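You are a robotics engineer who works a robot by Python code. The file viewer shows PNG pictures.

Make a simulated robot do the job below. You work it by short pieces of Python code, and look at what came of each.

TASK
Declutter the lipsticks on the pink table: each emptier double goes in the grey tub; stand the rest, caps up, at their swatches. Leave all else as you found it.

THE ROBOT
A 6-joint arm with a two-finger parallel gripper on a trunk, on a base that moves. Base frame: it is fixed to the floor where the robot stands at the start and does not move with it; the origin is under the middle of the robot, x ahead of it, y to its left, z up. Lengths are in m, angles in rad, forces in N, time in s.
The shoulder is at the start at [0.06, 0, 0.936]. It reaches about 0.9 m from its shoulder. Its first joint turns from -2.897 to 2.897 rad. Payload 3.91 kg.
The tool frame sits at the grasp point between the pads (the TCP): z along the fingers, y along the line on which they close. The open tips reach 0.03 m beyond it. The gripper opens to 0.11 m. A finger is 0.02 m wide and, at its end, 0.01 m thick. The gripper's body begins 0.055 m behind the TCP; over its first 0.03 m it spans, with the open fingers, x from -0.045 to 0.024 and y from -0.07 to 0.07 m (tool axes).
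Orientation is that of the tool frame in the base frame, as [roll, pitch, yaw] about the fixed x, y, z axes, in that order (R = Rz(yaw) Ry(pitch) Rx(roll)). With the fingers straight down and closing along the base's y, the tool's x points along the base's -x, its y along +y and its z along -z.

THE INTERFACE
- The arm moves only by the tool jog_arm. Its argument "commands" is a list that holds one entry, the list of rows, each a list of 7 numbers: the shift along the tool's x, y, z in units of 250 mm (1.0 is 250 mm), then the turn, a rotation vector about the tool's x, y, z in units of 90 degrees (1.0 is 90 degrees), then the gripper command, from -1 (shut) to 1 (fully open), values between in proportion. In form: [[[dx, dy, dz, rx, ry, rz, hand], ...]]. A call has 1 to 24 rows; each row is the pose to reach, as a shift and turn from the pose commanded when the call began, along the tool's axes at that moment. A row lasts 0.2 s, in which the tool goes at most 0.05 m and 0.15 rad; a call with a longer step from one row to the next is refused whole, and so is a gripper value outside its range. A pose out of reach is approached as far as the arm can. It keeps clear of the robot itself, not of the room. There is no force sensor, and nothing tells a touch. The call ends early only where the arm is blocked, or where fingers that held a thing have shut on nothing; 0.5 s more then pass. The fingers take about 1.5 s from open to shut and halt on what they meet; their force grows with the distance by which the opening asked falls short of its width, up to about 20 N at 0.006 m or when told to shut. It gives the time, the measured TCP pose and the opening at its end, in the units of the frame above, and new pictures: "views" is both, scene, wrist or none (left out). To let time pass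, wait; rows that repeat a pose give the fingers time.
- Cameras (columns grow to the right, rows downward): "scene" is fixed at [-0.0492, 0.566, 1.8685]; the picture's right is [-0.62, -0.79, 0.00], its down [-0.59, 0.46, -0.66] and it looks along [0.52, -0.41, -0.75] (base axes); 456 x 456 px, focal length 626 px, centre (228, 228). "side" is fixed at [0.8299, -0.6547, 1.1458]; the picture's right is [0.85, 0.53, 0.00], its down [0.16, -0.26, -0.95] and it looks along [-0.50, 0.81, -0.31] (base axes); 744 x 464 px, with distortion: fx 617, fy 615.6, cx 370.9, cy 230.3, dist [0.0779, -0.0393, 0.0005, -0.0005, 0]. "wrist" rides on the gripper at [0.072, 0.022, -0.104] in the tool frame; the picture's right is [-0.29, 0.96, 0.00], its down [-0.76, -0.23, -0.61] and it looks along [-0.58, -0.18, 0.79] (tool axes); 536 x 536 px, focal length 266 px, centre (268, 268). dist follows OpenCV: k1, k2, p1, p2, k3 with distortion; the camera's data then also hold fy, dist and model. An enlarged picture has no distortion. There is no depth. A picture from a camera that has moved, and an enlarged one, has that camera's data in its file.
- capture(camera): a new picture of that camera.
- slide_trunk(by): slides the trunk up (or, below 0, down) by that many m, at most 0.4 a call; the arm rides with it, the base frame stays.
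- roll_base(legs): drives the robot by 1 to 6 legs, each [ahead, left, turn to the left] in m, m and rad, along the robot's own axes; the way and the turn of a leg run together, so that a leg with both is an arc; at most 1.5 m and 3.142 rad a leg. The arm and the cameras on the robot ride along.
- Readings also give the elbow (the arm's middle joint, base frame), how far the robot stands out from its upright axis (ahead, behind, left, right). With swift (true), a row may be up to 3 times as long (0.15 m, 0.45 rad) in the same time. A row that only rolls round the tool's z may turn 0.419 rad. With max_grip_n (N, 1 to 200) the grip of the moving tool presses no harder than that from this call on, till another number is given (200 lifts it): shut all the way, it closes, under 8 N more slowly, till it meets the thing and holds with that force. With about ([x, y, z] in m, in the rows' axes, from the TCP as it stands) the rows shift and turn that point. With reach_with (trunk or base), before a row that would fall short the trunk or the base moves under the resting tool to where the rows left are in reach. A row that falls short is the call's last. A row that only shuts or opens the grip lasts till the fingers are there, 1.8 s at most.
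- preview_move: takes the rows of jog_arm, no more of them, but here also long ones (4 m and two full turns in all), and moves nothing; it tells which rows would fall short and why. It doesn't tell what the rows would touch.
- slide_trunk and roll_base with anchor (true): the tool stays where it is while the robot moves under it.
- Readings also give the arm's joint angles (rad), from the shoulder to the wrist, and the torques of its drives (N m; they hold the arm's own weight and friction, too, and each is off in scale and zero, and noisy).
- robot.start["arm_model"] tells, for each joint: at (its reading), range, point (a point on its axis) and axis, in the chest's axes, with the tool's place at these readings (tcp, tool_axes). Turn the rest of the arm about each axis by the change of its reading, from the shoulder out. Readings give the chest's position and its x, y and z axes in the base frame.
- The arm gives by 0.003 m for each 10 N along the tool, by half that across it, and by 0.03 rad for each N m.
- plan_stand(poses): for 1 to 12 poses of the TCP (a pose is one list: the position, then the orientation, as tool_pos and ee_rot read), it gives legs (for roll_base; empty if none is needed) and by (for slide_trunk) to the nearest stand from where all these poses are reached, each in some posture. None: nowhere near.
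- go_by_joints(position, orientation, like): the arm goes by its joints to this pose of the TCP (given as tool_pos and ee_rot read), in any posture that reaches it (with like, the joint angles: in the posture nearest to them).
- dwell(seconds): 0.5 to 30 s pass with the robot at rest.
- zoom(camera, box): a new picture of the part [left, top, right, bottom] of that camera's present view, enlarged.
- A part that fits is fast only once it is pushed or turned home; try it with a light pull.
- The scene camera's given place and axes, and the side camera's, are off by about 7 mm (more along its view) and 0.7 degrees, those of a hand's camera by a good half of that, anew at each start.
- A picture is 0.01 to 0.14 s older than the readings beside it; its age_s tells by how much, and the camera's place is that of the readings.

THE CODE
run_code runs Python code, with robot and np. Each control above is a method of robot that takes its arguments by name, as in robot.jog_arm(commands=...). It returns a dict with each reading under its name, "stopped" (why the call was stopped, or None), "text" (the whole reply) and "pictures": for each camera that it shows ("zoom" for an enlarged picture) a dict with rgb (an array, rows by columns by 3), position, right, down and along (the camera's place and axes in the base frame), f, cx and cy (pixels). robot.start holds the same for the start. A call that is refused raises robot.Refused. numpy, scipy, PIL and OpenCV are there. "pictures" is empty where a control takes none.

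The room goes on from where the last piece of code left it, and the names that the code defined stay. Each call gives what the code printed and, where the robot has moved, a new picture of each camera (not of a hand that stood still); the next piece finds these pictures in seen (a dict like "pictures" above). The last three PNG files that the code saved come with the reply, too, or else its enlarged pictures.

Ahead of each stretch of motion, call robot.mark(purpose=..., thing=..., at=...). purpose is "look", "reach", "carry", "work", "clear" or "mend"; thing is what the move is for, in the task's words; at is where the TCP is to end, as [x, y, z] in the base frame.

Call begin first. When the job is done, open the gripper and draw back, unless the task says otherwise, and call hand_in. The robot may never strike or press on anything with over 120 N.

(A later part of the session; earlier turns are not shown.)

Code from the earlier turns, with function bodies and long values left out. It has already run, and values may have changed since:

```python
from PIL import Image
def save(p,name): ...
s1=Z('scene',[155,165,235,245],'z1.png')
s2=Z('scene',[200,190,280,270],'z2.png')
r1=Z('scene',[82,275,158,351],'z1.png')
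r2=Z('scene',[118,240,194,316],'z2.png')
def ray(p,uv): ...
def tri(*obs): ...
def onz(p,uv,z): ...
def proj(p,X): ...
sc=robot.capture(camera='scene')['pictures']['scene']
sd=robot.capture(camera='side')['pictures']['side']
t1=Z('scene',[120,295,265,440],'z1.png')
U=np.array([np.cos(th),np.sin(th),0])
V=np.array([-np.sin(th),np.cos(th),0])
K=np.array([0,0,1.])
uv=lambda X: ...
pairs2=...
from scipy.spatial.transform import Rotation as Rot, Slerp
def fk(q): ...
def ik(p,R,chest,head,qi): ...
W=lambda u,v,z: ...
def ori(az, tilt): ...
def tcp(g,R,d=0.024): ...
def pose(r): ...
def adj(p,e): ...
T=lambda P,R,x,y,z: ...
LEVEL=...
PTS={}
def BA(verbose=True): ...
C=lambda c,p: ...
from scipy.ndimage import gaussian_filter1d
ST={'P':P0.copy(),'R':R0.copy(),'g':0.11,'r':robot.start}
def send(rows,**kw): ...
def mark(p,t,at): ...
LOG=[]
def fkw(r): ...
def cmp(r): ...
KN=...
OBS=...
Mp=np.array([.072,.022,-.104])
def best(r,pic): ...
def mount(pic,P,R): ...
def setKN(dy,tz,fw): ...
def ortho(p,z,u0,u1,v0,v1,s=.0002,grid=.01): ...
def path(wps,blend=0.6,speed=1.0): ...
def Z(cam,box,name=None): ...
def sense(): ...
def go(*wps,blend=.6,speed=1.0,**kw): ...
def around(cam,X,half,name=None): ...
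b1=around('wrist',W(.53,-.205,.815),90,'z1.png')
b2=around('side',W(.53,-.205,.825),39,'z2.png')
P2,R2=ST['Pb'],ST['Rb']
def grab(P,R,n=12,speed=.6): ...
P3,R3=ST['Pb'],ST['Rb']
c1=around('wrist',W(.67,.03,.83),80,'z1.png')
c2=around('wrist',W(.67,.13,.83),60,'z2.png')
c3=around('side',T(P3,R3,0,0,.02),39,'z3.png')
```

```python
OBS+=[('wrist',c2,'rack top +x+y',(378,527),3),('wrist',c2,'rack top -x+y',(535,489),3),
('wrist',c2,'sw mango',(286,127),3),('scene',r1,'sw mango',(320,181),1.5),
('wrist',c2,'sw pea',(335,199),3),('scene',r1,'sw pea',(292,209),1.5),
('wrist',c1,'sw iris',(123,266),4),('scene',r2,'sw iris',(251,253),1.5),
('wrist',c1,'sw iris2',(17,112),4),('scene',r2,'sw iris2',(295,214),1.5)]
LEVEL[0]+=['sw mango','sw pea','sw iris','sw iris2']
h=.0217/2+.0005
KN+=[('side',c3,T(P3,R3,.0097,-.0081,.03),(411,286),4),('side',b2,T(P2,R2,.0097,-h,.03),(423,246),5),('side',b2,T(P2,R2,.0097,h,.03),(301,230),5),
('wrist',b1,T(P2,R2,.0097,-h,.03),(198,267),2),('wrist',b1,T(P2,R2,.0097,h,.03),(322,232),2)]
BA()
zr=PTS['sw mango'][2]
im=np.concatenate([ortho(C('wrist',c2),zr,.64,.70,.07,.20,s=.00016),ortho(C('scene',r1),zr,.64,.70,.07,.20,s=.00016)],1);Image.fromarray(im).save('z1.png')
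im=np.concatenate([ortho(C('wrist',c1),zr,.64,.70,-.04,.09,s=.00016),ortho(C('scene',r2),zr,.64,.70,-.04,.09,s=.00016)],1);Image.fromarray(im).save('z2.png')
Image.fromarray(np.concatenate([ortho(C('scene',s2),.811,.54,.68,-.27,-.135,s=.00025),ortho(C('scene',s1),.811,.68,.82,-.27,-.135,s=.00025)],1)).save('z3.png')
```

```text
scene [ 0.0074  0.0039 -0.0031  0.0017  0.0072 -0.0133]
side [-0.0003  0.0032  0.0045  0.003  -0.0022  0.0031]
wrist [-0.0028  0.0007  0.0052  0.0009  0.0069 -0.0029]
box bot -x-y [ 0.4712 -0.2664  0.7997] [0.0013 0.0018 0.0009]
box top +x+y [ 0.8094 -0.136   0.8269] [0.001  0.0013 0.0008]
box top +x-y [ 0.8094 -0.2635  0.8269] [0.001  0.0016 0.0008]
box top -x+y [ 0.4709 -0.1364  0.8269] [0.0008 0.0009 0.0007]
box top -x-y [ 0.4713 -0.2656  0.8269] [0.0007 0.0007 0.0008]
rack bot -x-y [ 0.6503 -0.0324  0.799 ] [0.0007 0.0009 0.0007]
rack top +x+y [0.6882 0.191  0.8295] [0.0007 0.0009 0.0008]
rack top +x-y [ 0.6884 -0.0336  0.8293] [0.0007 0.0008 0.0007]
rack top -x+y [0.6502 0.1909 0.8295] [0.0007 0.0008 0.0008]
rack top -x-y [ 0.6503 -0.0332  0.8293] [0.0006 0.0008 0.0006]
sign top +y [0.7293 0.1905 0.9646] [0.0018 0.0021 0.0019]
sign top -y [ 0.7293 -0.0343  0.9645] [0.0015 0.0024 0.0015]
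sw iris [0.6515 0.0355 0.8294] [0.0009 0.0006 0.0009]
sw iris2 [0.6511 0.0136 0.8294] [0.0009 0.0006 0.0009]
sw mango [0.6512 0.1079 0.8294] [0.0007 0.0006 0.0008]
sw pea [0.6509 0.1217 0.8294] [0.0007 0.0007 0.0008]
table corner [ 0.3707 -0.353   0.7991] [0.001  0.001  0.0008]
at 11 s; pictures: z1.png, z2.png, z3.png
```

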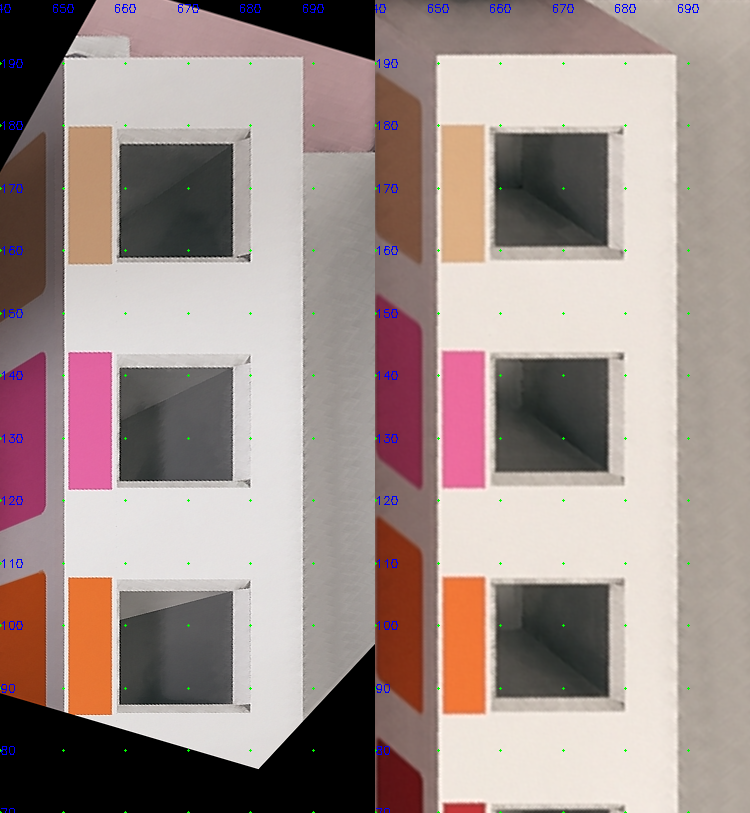

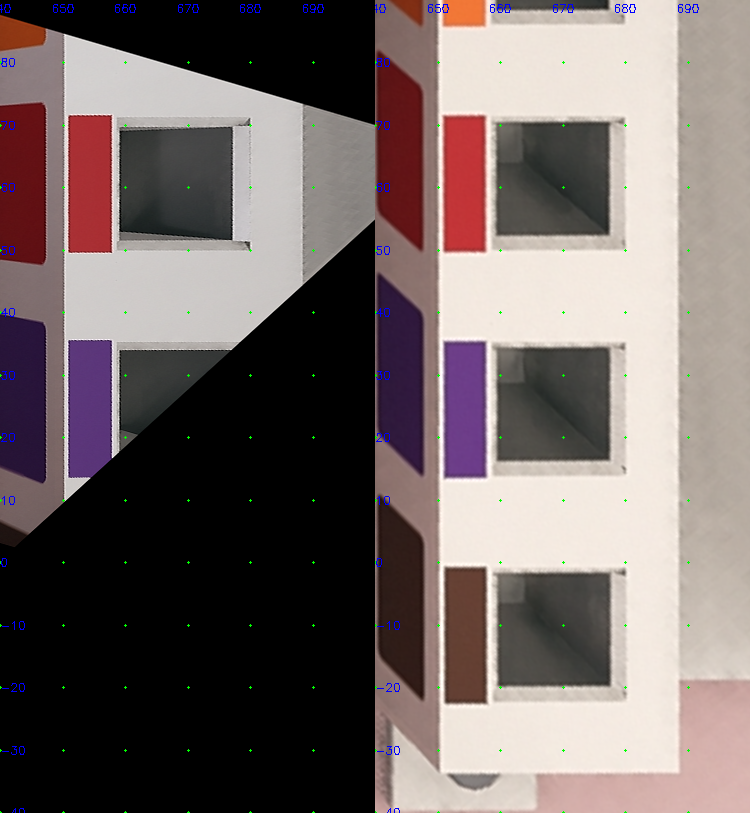

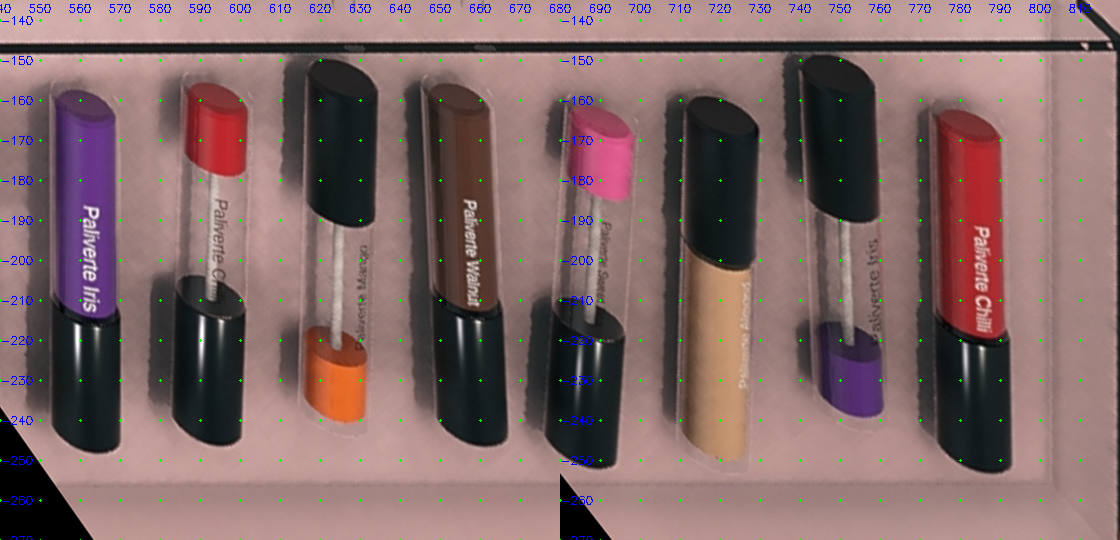

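```python
HOLE={n:W(.6693,v,.8294) for n,v in zip(['Almond','Sweet Pea','Mango','Chilli','Iris','Walnut'],[.1690,.1329,.0968,.0607,.0245,-.0116])}
LP={1:(.4988,-.2075,90.5),3:(.5614,-.2005,90.2),4:(.5928,-.1995,88.3),5:(.6246,-.1955,88.5),6:(.6562,-.1995,92.6),7:(.6880,-.2050,87.3),8:(.7197,-.2045,88.5),9:(.7515,-.1945,92.1),10:(.7830,-.2055,91.2)}
OFF=W(.0006,.0022,0);G=.0215
P=W(.535,.134,.8365);R=ori(90,0)
send(path([(P,R,0)],speed=.8)+[(P,R,G)]);sense()
around('wrist',W(.535,.134,.81),110,'z1.png')
def leave_tub_to(k,prev,name):
    u,v,az=LP[k];c=uv(ST['P'])
    mark('clear',prev,W(c[0],c[1]-.03,.91))
    mark('reach',name,W(u,v,.8355))
    go((W(c[0],c[1]-.005,.91),ori(90,0),G),(W(c[0]+.03,c[1]-.08,.92),ori(90,0),G),(W(min(u,.62),-.11,.91),ori(az,0),G),(W(u,v,.895)+OFF,ori(az,0),G),(W(u,v,.86)+OFF,ori(az,0),G),blend=.45)
    p=around('wrist',W(u,v,.815),90);Image.fromarray(ortho(C('wrist',p),.811,round(u-.06,2),round(u+.06,2),-.27,-.135)).save('z3.png');print('tool',uv(ST['Pb']))
if ST['r']['finger_gap']>.019: leave_tub_to(4,'emptier Almond lipstick','emptier Chilli lipstick')
```

```text
t 12.5 rows 6 uv [0.536  0.1342 0.8378] err mm [1.  0.2 1.3] deg [ 0.06  0.03 -0.29] gap 0.021 stopped None
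   q [-0.82, 0.552, 0.0, 1.634, 0.002, 0.956, -0.984] tq [-0.09, -14.39, -0.24, -5.77, -0.03, 0.05, 0.1] chest z 0.9345
   best-cmd [ 0.8 -0.8  1. ] [-0.    0.05 -0.26]  fk-cmd [ 0.5 -1.   0.4] [ 0.06  0.06 -0.41]
t 15.3 rows 12 uv [ 0.5944 -0.1988  0.8608] err mm [ 1.  -1.5  0.8] deg [-0.05  0.09 -0.37] gap 0.021 stopped None
   q [-0.002, 0.511, 0.0, 1.606, -0.002, 1.025, -1.773] tq [-0.45, -13.4, -0.25, -6.32, -0.15, -0.04, 0.13] chest z 0.9358
   best-cmd [ 1.4 -3.   1. ] [-0.1   0.08 -0.32]  fk-cmd [ 0.4 -1.6  3. ] [-0.1   0.04 -0.25]
tool [ 0.5948 -0.2003  0.861 ]
at 15 s; pictures: scene, wrist, side, z1.png, z3.png
```

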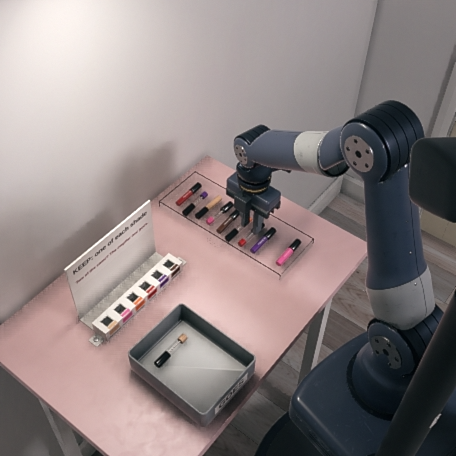

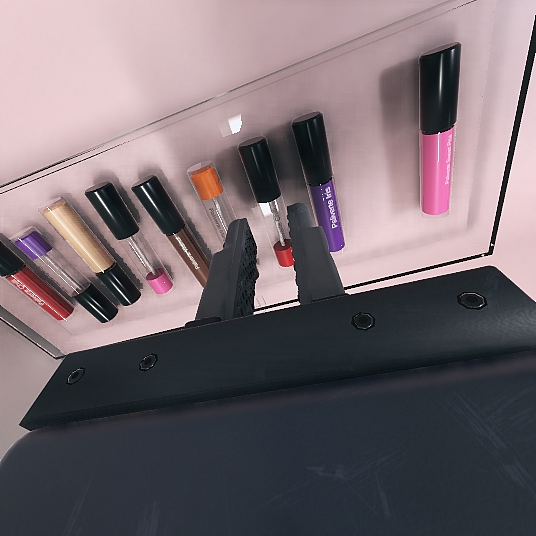

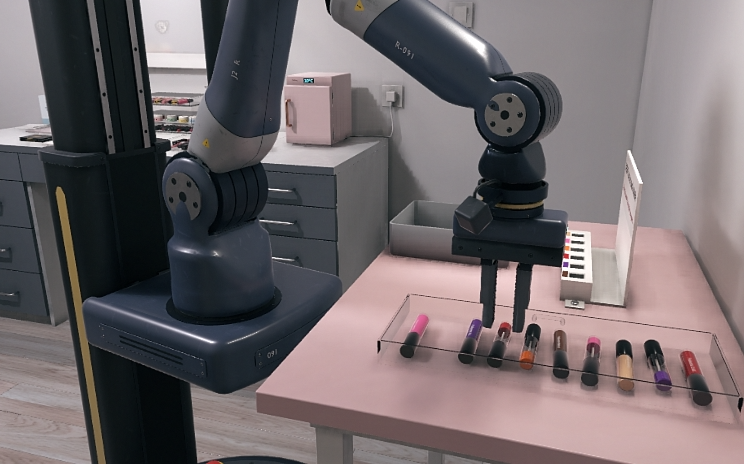

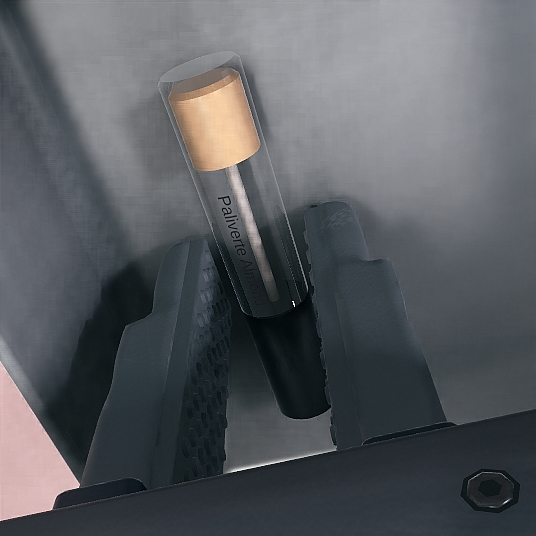

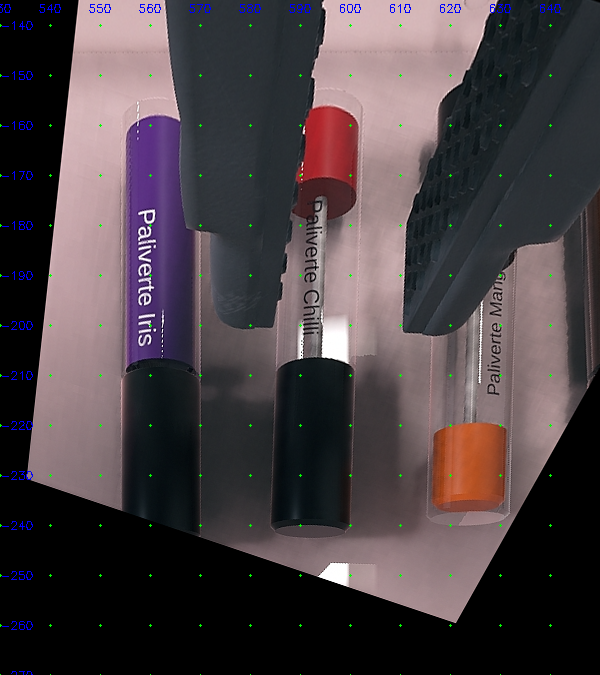

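```python
def to_tub(k,du,ut,name):
    c=uv(ST['P']);R=ST['R'];u=c[0]+du
    r=grab(W(u,c[1],.835),R)
    assert .013<r['finger_gap']<.0175
    mark('carry',name,W(ut,.134,.8365));R2=ori(90,0);Pe=W(ut,.134,.8362)
    rows=path([(W(u,c[1],.89),R,0),(W(min(u-.02,.61),-.11,.915),R2,0),(W(ut+.015,.07,.925),R2,0),(W(ut,.134,.91),R2,0),(Pe,R2,0)],blend=.45)
    r=send(rows+[(Pe,R2,G)]);sense()
to_tub(4,-.0012,.501,'emptier Chilli lipstick')
leave_tub_to(7,'emptier Chilli lipstick','emptier Sweet Pea lipstick')
```

```text
t 17.0 rows 4 uv [ 0.5934 -0.1988  0.8372] err mm [ 1.2 -1.5  2.2] deg [ 0.01  0.32 -0.31] gap 0.0151 stopped None
   q [-0.002, 0.555, 0.0, 1.637, -0.002, 0.955, -1.772] tq [0.74, -13.69, -0.28, -5.1, -0.26, 0.09, 0.06] chest z 0.9358
   best-cmd [ 1.4 -1.8  0.6] [-0.09  0.31 -0.27]  fk-cmd [-0.7 -1.   1.2] [-0.02  0.31 -0.3 ]
t 20.2 rows 13 uv [0.5003 0.1332 0.8365] err mm [-0.7 -0.8  0.3] deg [-0.06  0.03 -0.12] gap 0.0211 stopped None
   q [-0.869, 0.489, 0.0, 1.733, 0.0, 0.918, -0.937] tq [-0.46, -12.99, -0.21, -5.54, -0.05, 0.12, 0.12] chest z 0.9356
   best-cmd [-0.3 -1.3  0.9] [-0.06 -0.   -0.18]  fk-cmd [-0.1 -1.   2.5] [ 0.05 -0.09 -0.23]
t 23.3 rows 13 uv [ 0.6887 -0.2054  0.8602] err mm [ 0.1 -2.6  0.2] deg [-0.12 -0.03 -0.34] gap 0.0211 stopped None
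   q [-0.035, 0.73, 0.0, 1.253, -0.002, 1.157, -1.723] tq [-0.4, -18.0, -0.2, -6.61, -0.09, -0.05, 0.13] chest z 0.9361
   best-cmd [ 0.2 -3.3 -0.7] [-0.13 -0.   -0.28]  fk-cmd [-0.4 -1.4  0.4] [-0.13 -0.08 -0.23]
tool [ 0.6888 -0.2061  0.8593]
at 23 s; pictures: scene, wrist, side, z3.png
```

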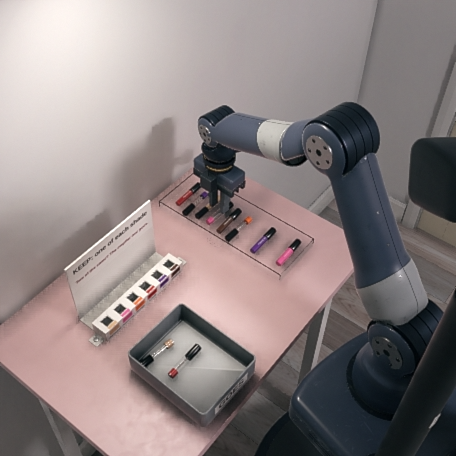

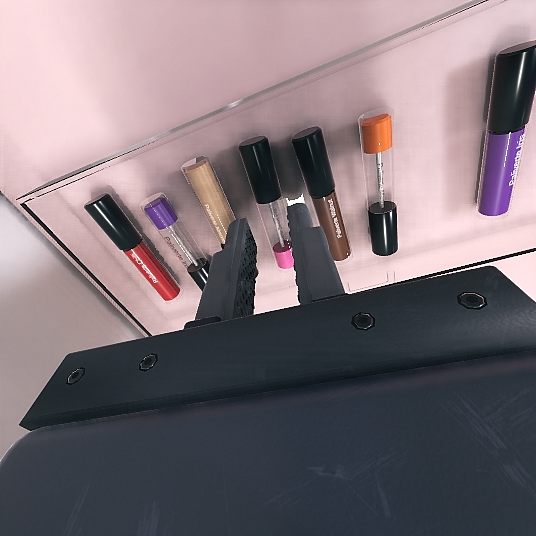

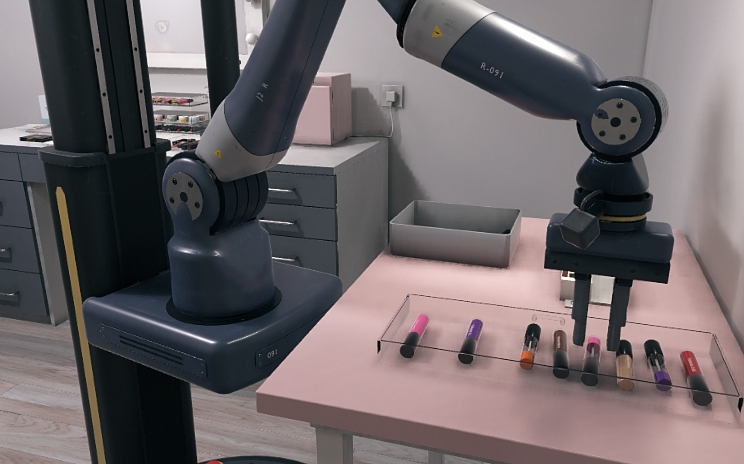

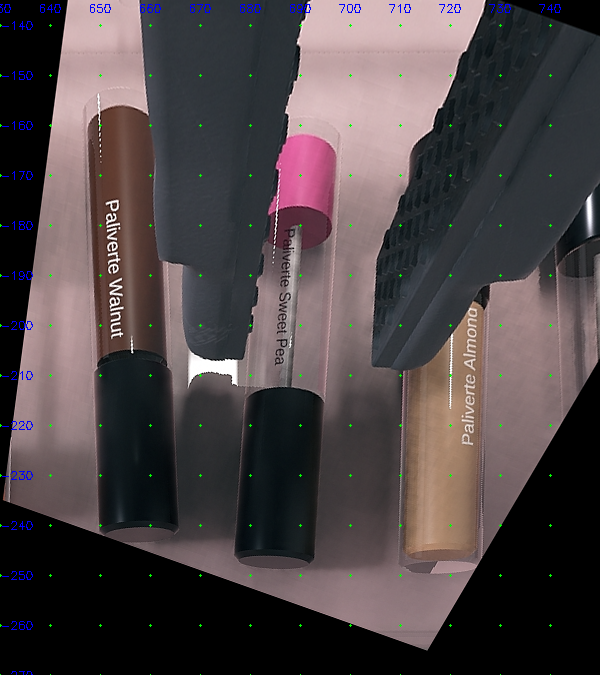

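```python
c=uv(ST['P']);r=grab(W(c[0]-.0012,c[1],.8355),ST['R'])
def tubmap(name='z1.png'):
    p=Z('scene',[120,295,265,440]);Image.fromarray(ortho(C('scene',p),.811,.38,.62,.02,.22,s=.0004,grid=.02)).save(name)
tubmap()
```

```text
t 25.1 rows 4 uv [ 0.6879 -0.2039  0.838 ] err mm [ 0.5 -1.1  2.5] deg [-0.1   0.21 -0.4 ] gap 0.0149 stopped None
   q [-0.035, 0.761, 0.0, 1.278, -0.003, 1.107, -1.721] tq [-0.49, -17.07, -0.26, -5.99, 0.12, 0.02, 0.08] chest z 0.9361
   best-cmd [ 0.7 -1.5  1.7] [-0.14  0.24 -0.31]  fk-cmd [-1.1 -1.2  1.6] [-0.11  0.27 -0.32]
at 25 s; pictures: scene, wrist, side, z1.png
```

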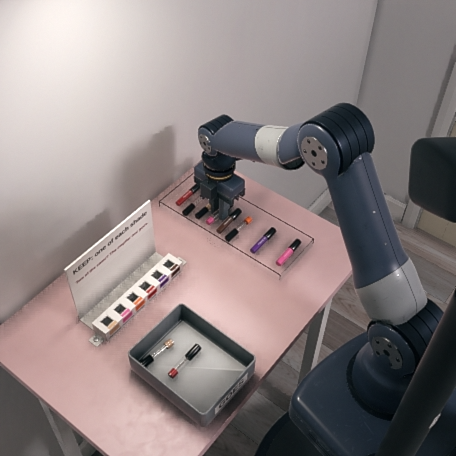

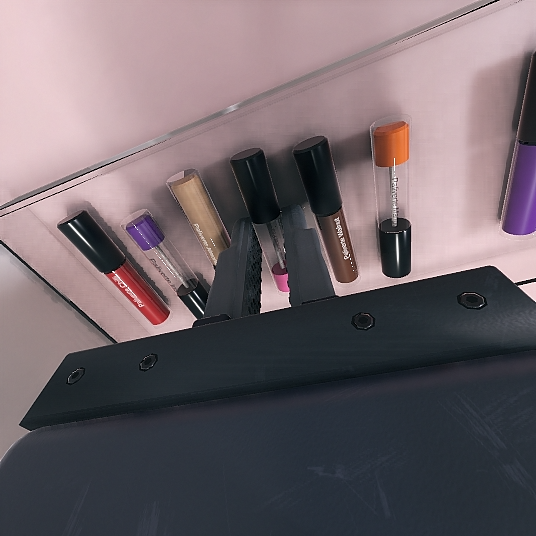

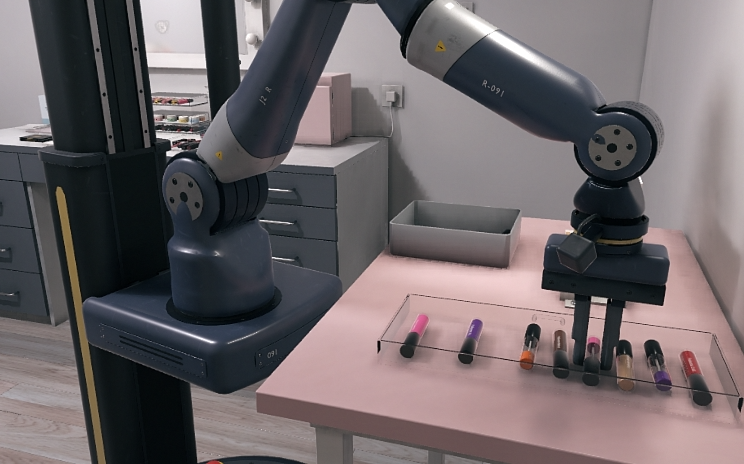

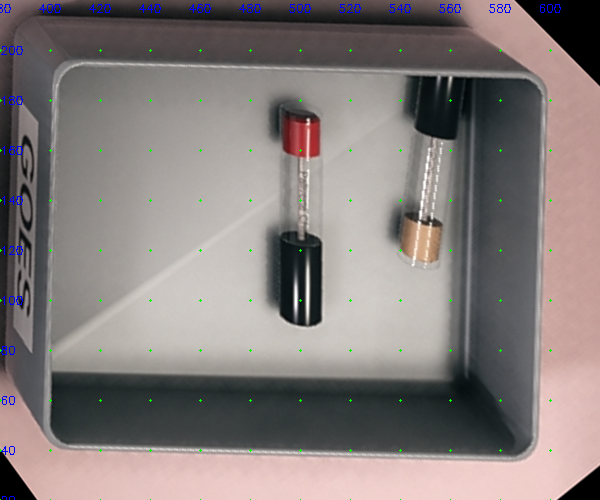

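```python
for q in [(158,364),(184,338)]: print(uv(onz(C('scene',sc),q,.811)))
p=Z('scene',[120,295,265,440]);Image.fromarray(np.concatenate([ortho(C('scene',t1),.854,.37,.60,.04,.23,s=.0004,grid=.02),ortho(C('scene',p),.854,.37,.60,.04,.23,s=.0004,grid=.02)],1)).save('z1.png')
sv=dict(ST);ST['P']=W(.5922,-.1973,.835);u=.5922;ut=.501;R2=ori(90,0)
for p_,_,_ in path([(W(u,-.1973,.89),R2,0),(W(min(u-.02,.61),-.11,.915),R2,0),(W(ut+.015,.07,.925),R2,0),(W(ut,.134,.91),R2,0),(W(ut,.134,.8362),R2,0)],blend=.45): print(uv(p_))
ST.update(sv)
```

```text
[0.5355 0.1698 0.811 ]
[0.5344 0.0963 0.811 ]
[ 0.5921 -0.197   0.8511]
[ 0.5902 -0.1884  0.885 ]
[ 0.581  -0.1483  0.9039]
[ 0.5701 -0.1049  0.914 ]
[ 0.557  -0.0612  0.9177]
[ 0.5433 -0.0174  0.9201]
[0.5296 0.0264 0.9225]
[0.5165 0.0703 0.9226]
[0.5058 0.1136 0.9127]
[0.5011 0.1336 0.8751]
[0.501  0.134  0.8467]
[0.501  0.134  0.8362]
at 25 s; pictures: z1.png
```

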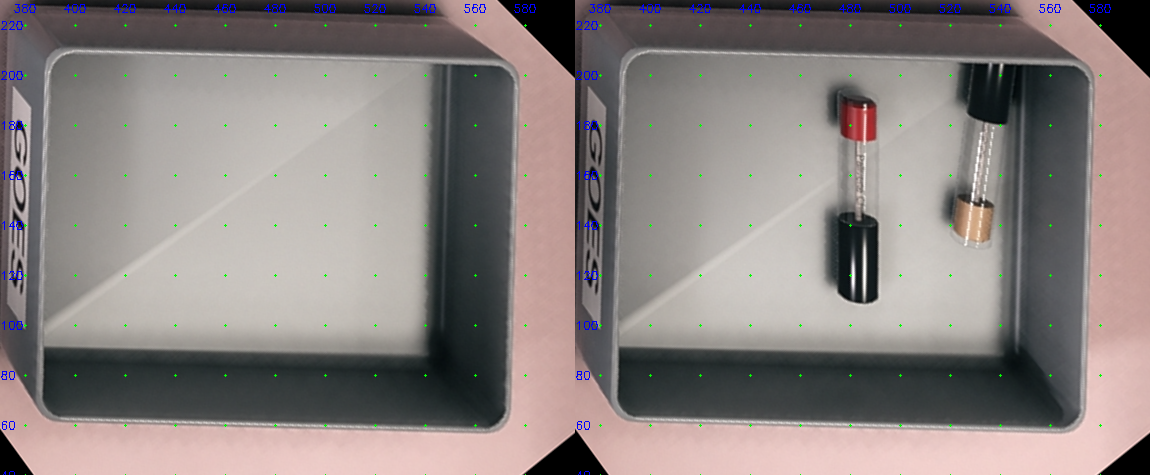

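```python
def carry_tub(ut,name):
    c=uv(ST['P']);R=ST['R'];u=c[0]
    mark('carry',name,W(ut,.134,.8365));R2=ori(90,0);Pe=W(ut,.134,.8368)
    go((W(u,c[1],.89),R,0),(W(min(u-.02,.61),-.11,.915),R2,0),(W(ut+.015,.08,.925),R2,0),(W(ut,.134,.915),R2,0),(Pe,R2,0),blend=.45)
def wmap(u0,u1,v0,v1,z=.811,s=.0003): return ortho(C('wrist',Z('wrist',[100,60,420,380])),z,u0,u1,v0,v1,s=s)
carry_tub(.464,'emptier Sweet Pea lipstick')
i1=wmap(.42,.58,.06,.2)
mark('clear','emptier Sweet Pea lipstick',W(.464,.13,.91))
send([(ST['P'],ST['R'],G)]);sense()
Image.fromarray(np.concatenate([i1,wmap(.42,.58,.06,.2)],1)).save('z1.png')
```

```text
t 28.4 rows 14 uv [0.4659 0.1324 0.8362] err mm [ 1.9 -1.6 -0.6] deg [-0.29  0.03 -0.18] gap 0.0149 stopped None
   q [-0.929, 0.433, 0.0, 1.827, -0.003, 0.883, -0.876] tq [0.3, -11.43, -0.16, -5.53, -0.13, 0.01, 0.05] chest z 0.935
   best-cmd [ 1.5 -2.1 -0.6] [-0.32 -0.   -0.14]  fk-cmd [ 0.8 -0.8 -0.5] [-0.15 -0.03 -0.18]
t 29.0 rows 1 uv [0.4644 0.1331 0.8346] err mm [ 0.4 -0.9 -2.2] deg [-0.29  0.03 -0.18] gap 0.021 stopped None
   q [-0.929, 0.435, 0.0, 1.827, -0.005, 0.881, -0.874] tq [-0.08, -11.32, -0.25, -5.5, -0.07, 0.05, 0.11] chest z 0.935
   best-cmd [ 0.6 -1.7 -1.7] [-0.35  0.01 -0.14]  fk-cmd [ 1.1 -0.9 -1.2] [-0.22 -0.09 -0.22]
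at 29 s; pictures: scene, wrist, side, z1.png
```

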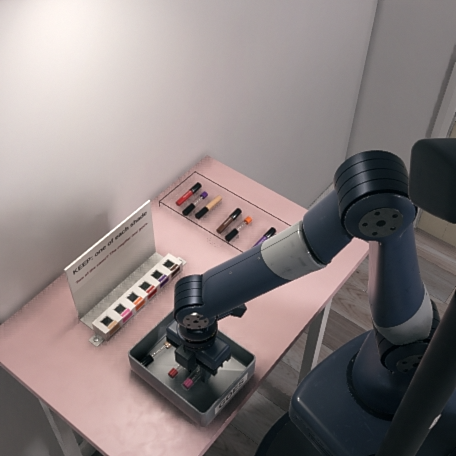

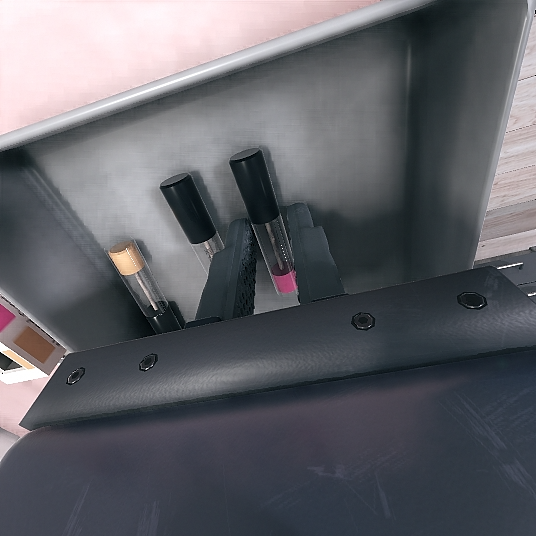

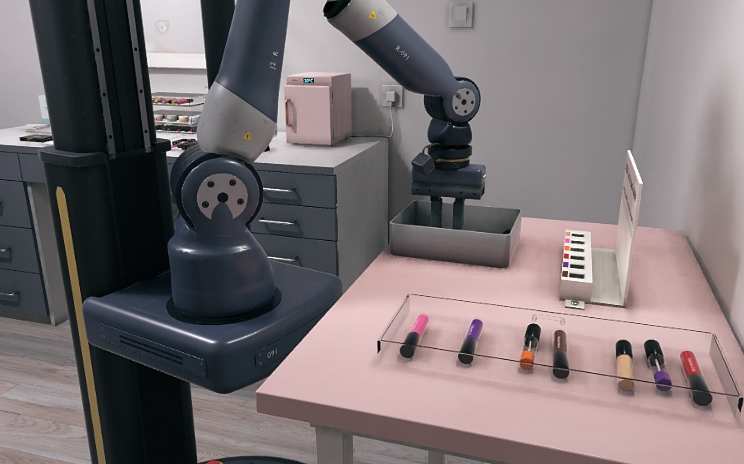

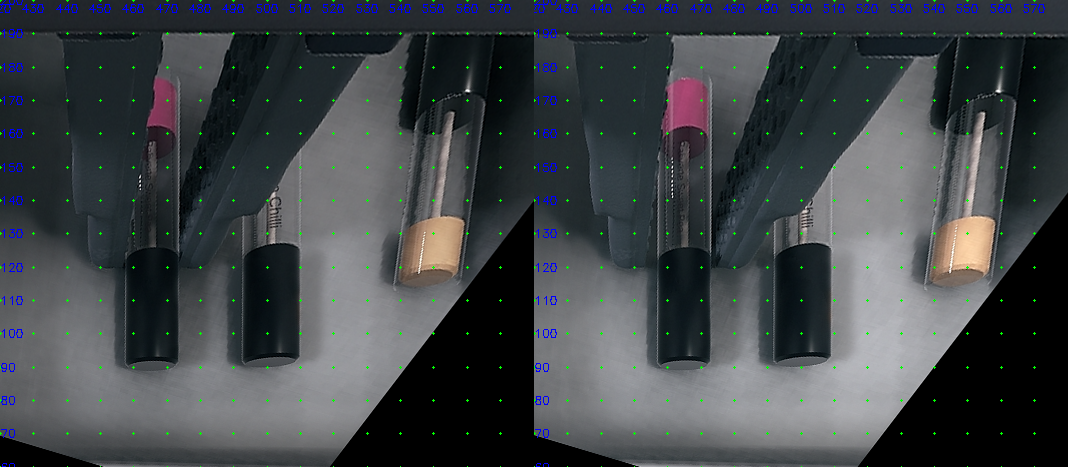

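```python
OFF=W(-.0003,.0022,0)
leave_tub_to(9,'emptier Sweet Pea lipstick','emptier Iris lipstick')
tubmap()
```

```text
t 32.8 rows 14 uv [ 0.7526 -0.1939  0.8596] err mm [ 1.4 -1.6 -0.4] deg [-0.05 -0.21 -0.21] gap 0.021 stopped None
   q [-0.073, 0.881, 0.0, 0.977, 0.0, 1.281, -1.77] tq [-0.33, -20.54, -0.24, -7.06, -0.05, -0.07, 0.13] chest z 0.9347
   best-cmd [ 0.8 -2.5 -0.3] [-0.03 -0.13 -0.21]  fk-cmd [-0.8 -2.1  0.7] [-0.03 -0.16 -0.21]
tool [ 0.752  -0.1948  0.8597]
at 33 s; pictures: scene, wrist, side, z3.png, z1.png
```

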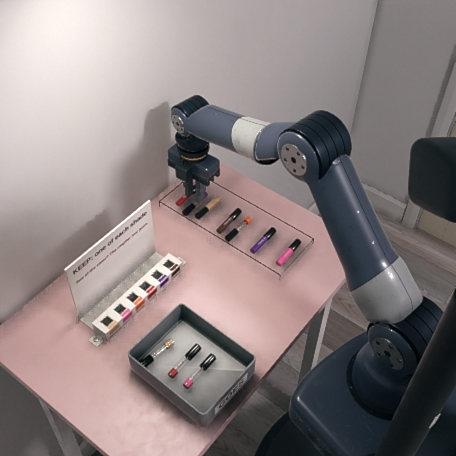

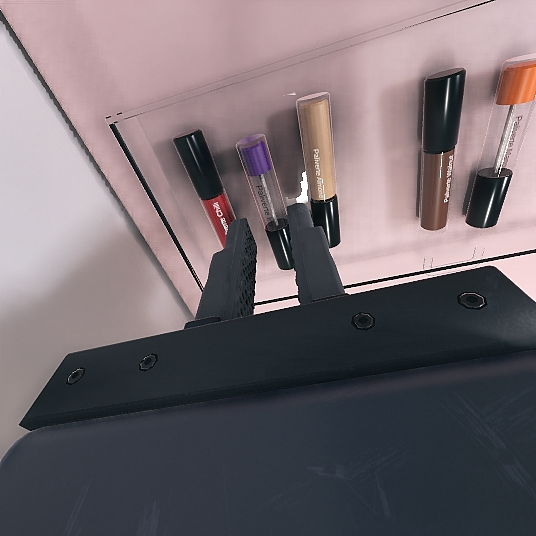

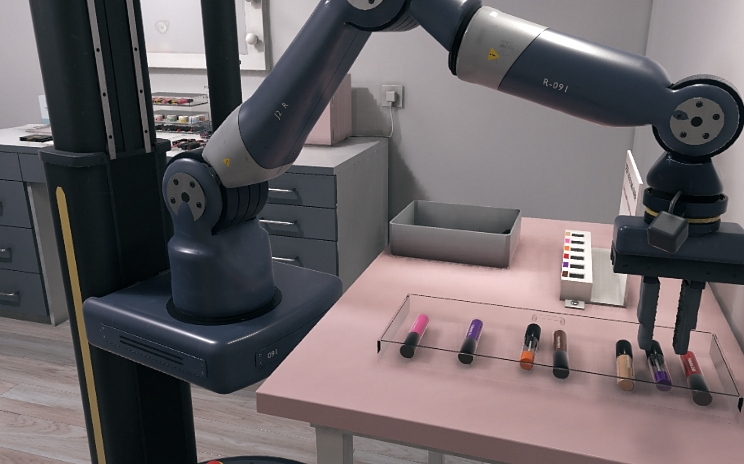

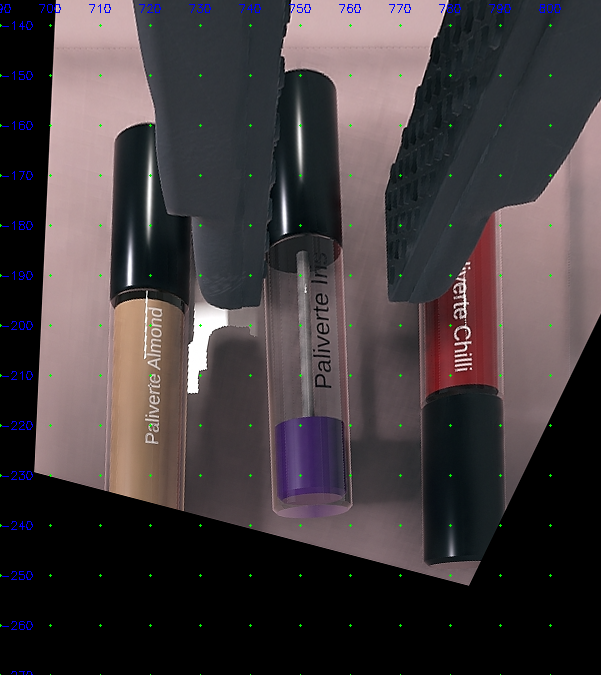

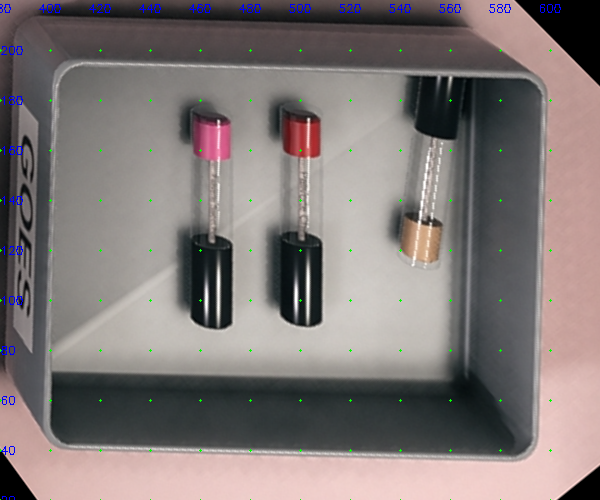

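```python
h1=Z('side',[480,60,744,290],'z1.png');Ph,Rh=ST['Pb'],ST['Rb'];h2=Z('scene',[145,90,255,200],'z2.png')
for zz in(-.055,-.075,-.1,-.135,-.17,-.205,-.26):
    print(zz,proj(C('side',h1),T(Ph,Rh,0,0,zz)),proj(C('side',h1),T(Ph,Rh,0,.05,zz)),proj(C('scene',h2),T(Ph,Rh,0,0,zz)),proj(C('scene',h2),T(Ph,Rh,-.04,0,zz)))
print('cam',proj(C('side',h1),T(Ph,Rh,*Mp)))
c=uv(ST['P']);r=grab(W(c[0]-.0008,c[1],.835),ST['R'])
assert .013<r['finger_gap']<.0175
carry_tub(.427,'emptier Iris lipstick')
mark('clear','emptier Iris lipstick',W(.427,.13,.91))
send([(ST['P'],ST['R'],G)]);sense()
```

```text
-0.055 [585.4287 421.8736] [477.4848 412.2758] [203.4552 334.5477] [156.005  376.4484]
-0.075 [591.2071 383.7157] [482.0805 374.8433] [202.5093 306.8586] [154.5149 348.783 ]
-0.1 [598.595  334.9292] [487.9536 327.0076] [201.2973 271.3806] [152.6048 313.3213]
-0.135 [609.2586 264.5111] [496.4251 258.0077] [199.5428 220.0205] [149.8382 261.9568]
-0.17 [620.315  191.4997] [505.2015 186.524 ] [197.7172 166.5791] [146.9576 208.4756]
-0.205 [631.7862 115.7491] [514.2997 112.4198] [195.8161 110.9271] [143.9557 152.744 ]
-0.26 [650.7082  -9.204 ] [529.2906  -9.6806] [192.6644  18.667 ] [138.9746  60.2658]
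cam [573.1321 370.2022]
t 34.6 rows 4 uv [ 0.75   -0.1936  0.8345] err mm [-0.4 -1.3 -0.5] deg [-0.06  0.2  -0.1 ] gap 0.0152 stopped None
   q [-0.075, 0.908, 0.0, 1.009, 0.0, 1.227, -1.768] tq [-0.39, -20.78, -0.22, -6.88, -0.13, -0.07, 0.12] chest z 0.9347
   best-cmd [-0.1 -2.1 -0.7] [-0.06  0.17 -0.13]  fk-cmd [-1.8 -0.6  0.3] [ 0.02  0.13 -0.21]
t 38.6 rows 15 uv [0.4268 0.1336 0.8352] err mm [-0.2 -0.4 -1.6] deg [-0.23 -0.03 -0.23] gap 0.0151 stopped None
   q [-1.0, 0.374, 0.0, 1.92, -0.002, 0.85, -0.806] tq [0.24, -10.16, -0.16, -5.59, 0.01, -0.02, 0.06] chest z 0.9365
   best-cmd [ 0.1 -1.7 -1.7] [-0.22 -0.03 -0.17]  fk-cmd [-0.4 -1.1 -0.2] [-0.16  0.03 -0.15]
t 39.4 rows 1 uv [0.4272 0.1338 0.8352] err mm [ 0.2 -0.2 -1.6] deg [-0.23 -0.03 -0.23] gap 0.0211 stopped None
   q [-1.0, 0.375, 0.0, 1.916, -0.003, 0.852, -0.805] tq [-0.17, -10.34, -0.29, -5.43, -0.04, 0.02, 0.08] chest z 0.9365
   best-cmd [ 0.5 -1.5 -1.6] [-0.24 -0.03 -0.17]  fk-cmd [ 0.6 -0.4  0.4] [-0.15 -0.04 -0.17]
at 39 s; pictures: scene, wrist, side, z1.png, z2.png
```

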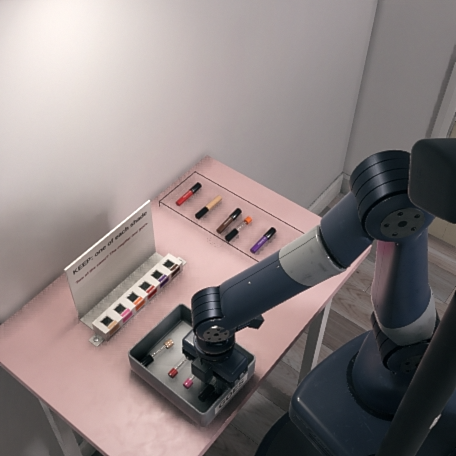

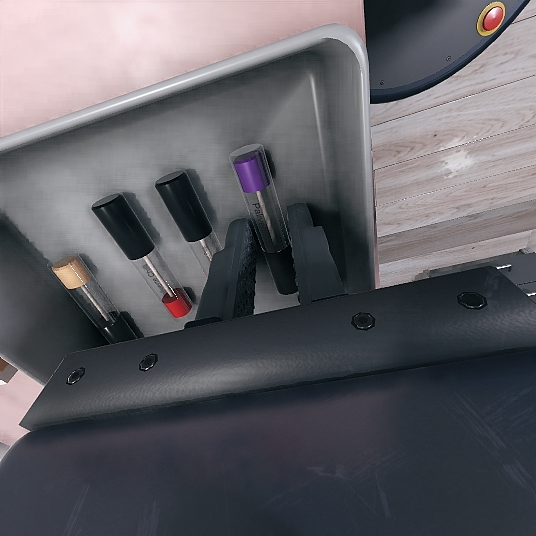

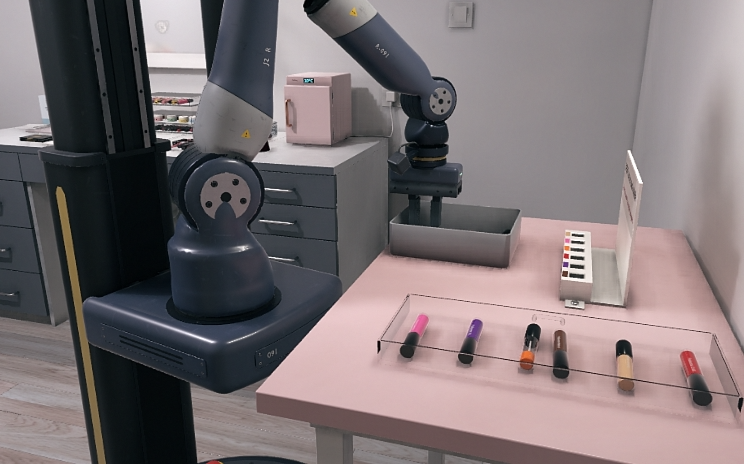

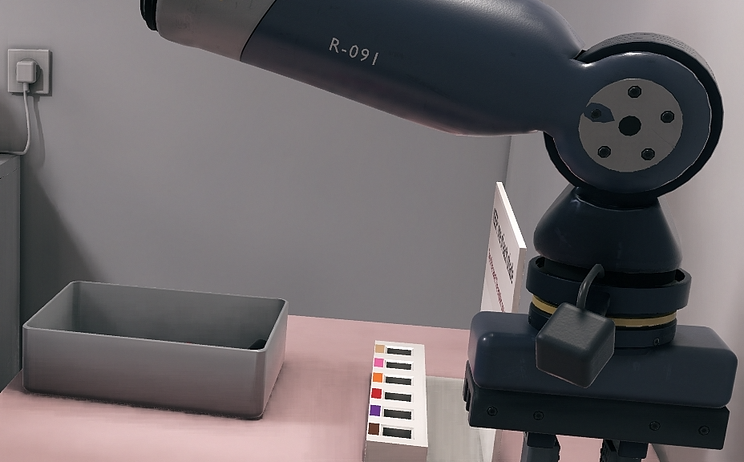

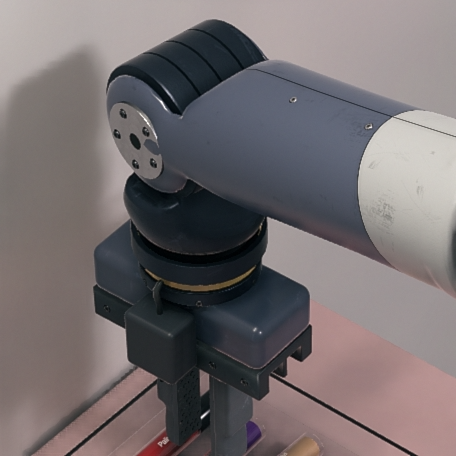

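```python
def boxpts(x0,x1,y0,y1,z0,z1,s=.006):
    g=np.stack(np.meshgrid(*[np.linspace(a,b,max(2,int((b-a)/s)+1)) for a,b in((x0,x1),(y0,y1),(z0,z1))],indexing='ij'),-1)
    m=np.ones(g.shape[:3],bool);m[1:-1,1:-1,1:-1]=False;return g[m]
def cylpts(a,b,r,n=16,s=.008):
    a=np.array(a,float);b=np.array(b,float);d=b-a;l=np.linalg.norm(d);d/=l;e=np.cross(d,[.3,.5,.81]);e/=np.linalg.norm(e);f=np.cross(d,e);t=np.linspace(0,2*np.pi,n,endpoint=False)
    ring=r*(np.outer(np.cos(t),e)+np.outer(np.sin(t),f));return np.concatenate([a+d*x+ring for x in np.linspace(0,l,int(l/s)+2)]+[a+ring*.5,b+ring*.5,a[None],b[None]])
sph=Rot.random(150,random_state=0).apply([0,0,1.])
def parts(g):
    h=max(g,.015)/2
    return {'finger':np.concatenate([boxpts(-.01,.01,h,h+.0105,0,.03,.004),boxpts(-.01,.01,-h-.0105,-h,0,.03,.004),boxpts(-.011,.011,h,h+.015,-.055,.003),boxpts(-.011,.011,-h-.015,-h,-.055,.003)]),
    'body':np.concatenate([boxpts(-.024,.024,-.062,.062,-.1,-.055),boxpts(-.045,-.024,-.019,.019,-.093,-.057),cylpts([0,0,-.1],[0,0,-.17],.038)]),'cam':np.array([.079,.024,-.114])+.021*sph}
OB={'table':(.37,.86,-.354,.35,.7,.80),'sign':(.723,.731,-.035,.191,.8,.965),'rack':(.65,.6885,-.034,.191,.8,.8295),'tub':(.387,.578,.058,.212,.8,.855),'wall':(.855,1,-2,2,0,2),
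'dr1':(.471,.81,-.266,-.261,.8,.827),'dr2':(.471,.81,-.14,-.135,.8,.827),'dr3':(.471,.475,-.266,-.135,.8,.827),'dr4':(.805,.81,-.266,-.135,.8,.827)}
UVM=np.stack([U,V,K]);CH=np.array([.1408,-.0526,.9355])
def check(rows,held=None,q=None,lim=.02,skip=()):
    q=np.array(ST['r']['joint angles']) if q is None else q;worst={};qs=[q];prev=(ST['P'],ST['R'],ST['g']);dense=[]
    for i,row in enumerate(rows):
        dense+=[(i-.5,(prev[0]+row[0])/2,Rot.from_matrix([prev[1],row[1]]).mean().as_matrix(),row[2]),(i,*row)];prev=row
    for i,p,R,g in dense:
        q,e=ik(p,R,CH,.0015,q);qs.append(q)
        if e>1e-3: print('IK fail',i,e)
        _,_,J=fk(q);J=J+CH;pt={k:p+v@R.T for k,v in parts(g).items()}
        fa=J[5]-J[4];fa/=np.linalg.norm(fa);a6=np.cross(fa,R[:,2]);a6/=np.linalg.norm(a6)
        pt['wrist']=cylpts(J[5]-.044*a6,J[5]+.044*a6,.041);pt['fore']=cylpts(J[4],J[5],.044,s=.015)
        if held is not None: pt['held']=p+cylpts(held[0],held[0]+.082*held[1],.008)@R.T
        for k,X in pt.items():
            X=X@UVM.T
            for n,b in OB.items():
                if n in skip: continue
                b=np.array(b).reshape(3,2);d=np.linalg.norm(np.maximum(0,np.maximum(b[:,0]-X,X-b[:,1])),axis=1).min()
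                if d<worst.get((k,n),(lim,))[0]: worst[k,n]=(round(float(d),4),i)
    qs=np.array(qs);print('rows',len(rows),'q end',q.round(2),'max dq/row',(2*np.abs(np.diff(qs,axis=0)).max(0)).round(2),'min|q6|',np.abs(qs[:,5]).min().round(2));print('  ',worst);return q
CAPDIR={1:-1,3:-1,5:1,6:-1,8:1,10:-1}
LP.update({1:(.4988,-.2068,90.5),3:(.5616,-.1997,90.0),5:(.6248,-.1945,88.5),6:(.6562,-.1985,92.2),8:(.7197,-.2040,88.5),10:(.7825,-.2048,90.8)})
def pickpose(k,tilt,s=.051):
    u,v,az=LP[k];az=az if CAPDIR[k]>0 else az-180
    d=U*np.cos(np.radians(az))+V*np.sin(np.radians(az));bot=W(u,v,.811)-.041*d;R=ori(az,-tilt)
    P=bot+s*d-.0062*K-R@np.array([-.01,0,.03]);return P,R,(R.T@(bot-P),R.T@d)
def placepose(name,az,held,h):
    tilt=np.degrees(np.arctan2(-held[1][0],-held[1][2]));R=ori(az,tilt);return HOLE[name]+h*K-R@held[0],R
for k in CAPDIR:
    u,v,_=LP[k];OB['l%d'%k]=(u-.009,u+.009,v-.041,v+.041,.8,.819)
OFF=W(-.0005,.0022,0);OFR=W(-.0003,.0013,0)
Pp,Rp,HELD=pickpose(8,30);print(uv(Pp),HELD)
c=uv(ST['P'])
wp8=[(W(c[0],c[1]-.005,.912),ori(90,0),.026),(W(c[0]+.04,c[1]-.08,.925),ori(90,-3),.026),(W(.63,-.17,.92),ori(89,-22),.026),(Pp+OFF+.06*K,Rp,.026),(Pp+OFF+.027*K,Rp,.026)]
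wp8[0]=(wp8[0][0],wp8[0][1],G)
sv=dict(ST)
q=check(path(wp8,.45)+[(Pp,Rp,.026)],skip=('tub',))
ST.update(P=Pp,R=Rp,g=0)
Ph_,Rh_=placepose('Almond',-30,HELD,.008);print(uv(Ph_))
def sl(Ra,Rb,t): return Slerp([0,1],Rot.from_matrix([Ra,Rb]))(t).as_matrix()
wc8=[(Pp+.055*K,Rp,0),(W(.64,-.15,.94),sl(Rp,Rh_,.12),0),(W(.60,0,.97),sl(Rp,Rh_,.55),0),(Ph_+.035*K,Rh_,0),(Ph_,Rh_,0)]
q=check(path(wc8,.45)+[(Ph_-.035*K,Rh_,G)],HELD,q,lim=.03,skip=('l8',))
ST.update(sv)
```

```text
[ 0.7201 -0.1877  0.8358] (array([ 0.0373, -0.    ,  0.0501]), array([-0.866,  0.   , -0.5  ]))
rows 15 q end [-0.26  0.86  0.    1.19 -0.57  1.18 -1.27] max dq/row [0.12 0.13 0.   0.15 0.07 0.11 0.11] min|q6| 0.85
   {('finger', 'table'): (0.0048, 14), ('finger', 'l8'): (0.0036, 14)}
[0.6478 0.1814 0.8947]
rows 22 q end [-1.11  0.83  0.    1.45 -1.25  1.11  2.16] max dq/row [0.07 0.14 0.   0.13 0.11 0.08 0.26] min|q6| 0.86
   {('finger', 'table'): (0.0127, -0.5), ('wrist', 'sign'): (0.0244, -0.5), ('held', 'table'): (0.0024, 21), ('held', 'dr1'): (0.0159, -0.5), ('held', 'dr2'): (0.0227, 0), ('held', 'rack'): (0.0, 20.5), ('finger', 'rack'): (0.0066, 21), ('body', 'tub'): (0.0115, 21), ('finger', 'tub'): (0.0251, 21), ('cam', 'table'): (0.0274, 21)}
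at 39 s; pictures: none, as the robot has not moved
```

```python
mark('reach','full Almond lipstick',Pp)
go(*wp8,blend=.45)
def hoverlook(k):
    u,v,_=LP[k];p=around('wrist',W(u,v,.815),85);Image.fromarray(ortho(C('wrist',p),.811,round(u-.05,2),round(u+.05,2),-.27,-.135)).save('z3.png')
    around('side',W(u,v,.825),45,'z2.png')
    print('corner',uv(T(ST['Pb'],ST['Rb'],-.01,0,.03)),'wanted',uv(T(Pp,Rp,-.01,0,.03)))
hoverlook(8)
```

```text
t 43.2 rows 14 uv [ 0.7195 -0.1867  0.862 ] err mm [-0.1 -1.3 -0.8] deg [-0.25  0.09 -0.04] gap 0.0261 stopped None
   q [-0.269, 0.817, 0.0, 1.18, -0.562, 1.23, -1.302] tq [-0.32, -19.04, -0.18, -6.62, -0.61, 0.13, 0.12] chest z 0.9364
   best-cmd [-0.5 -1.8 -0.5] [-0.24  0.06  0.06]  fk-cmd [-1.1 -0.6  1.4] [-0.2  -0.09  0.17]
corner [ 0.7189 -0.1937  0.8313] wanted [ 0.72   -0.194   0.8048]
at 43 s; pictures: scene, wrist, side, z3.png, z2.png
```

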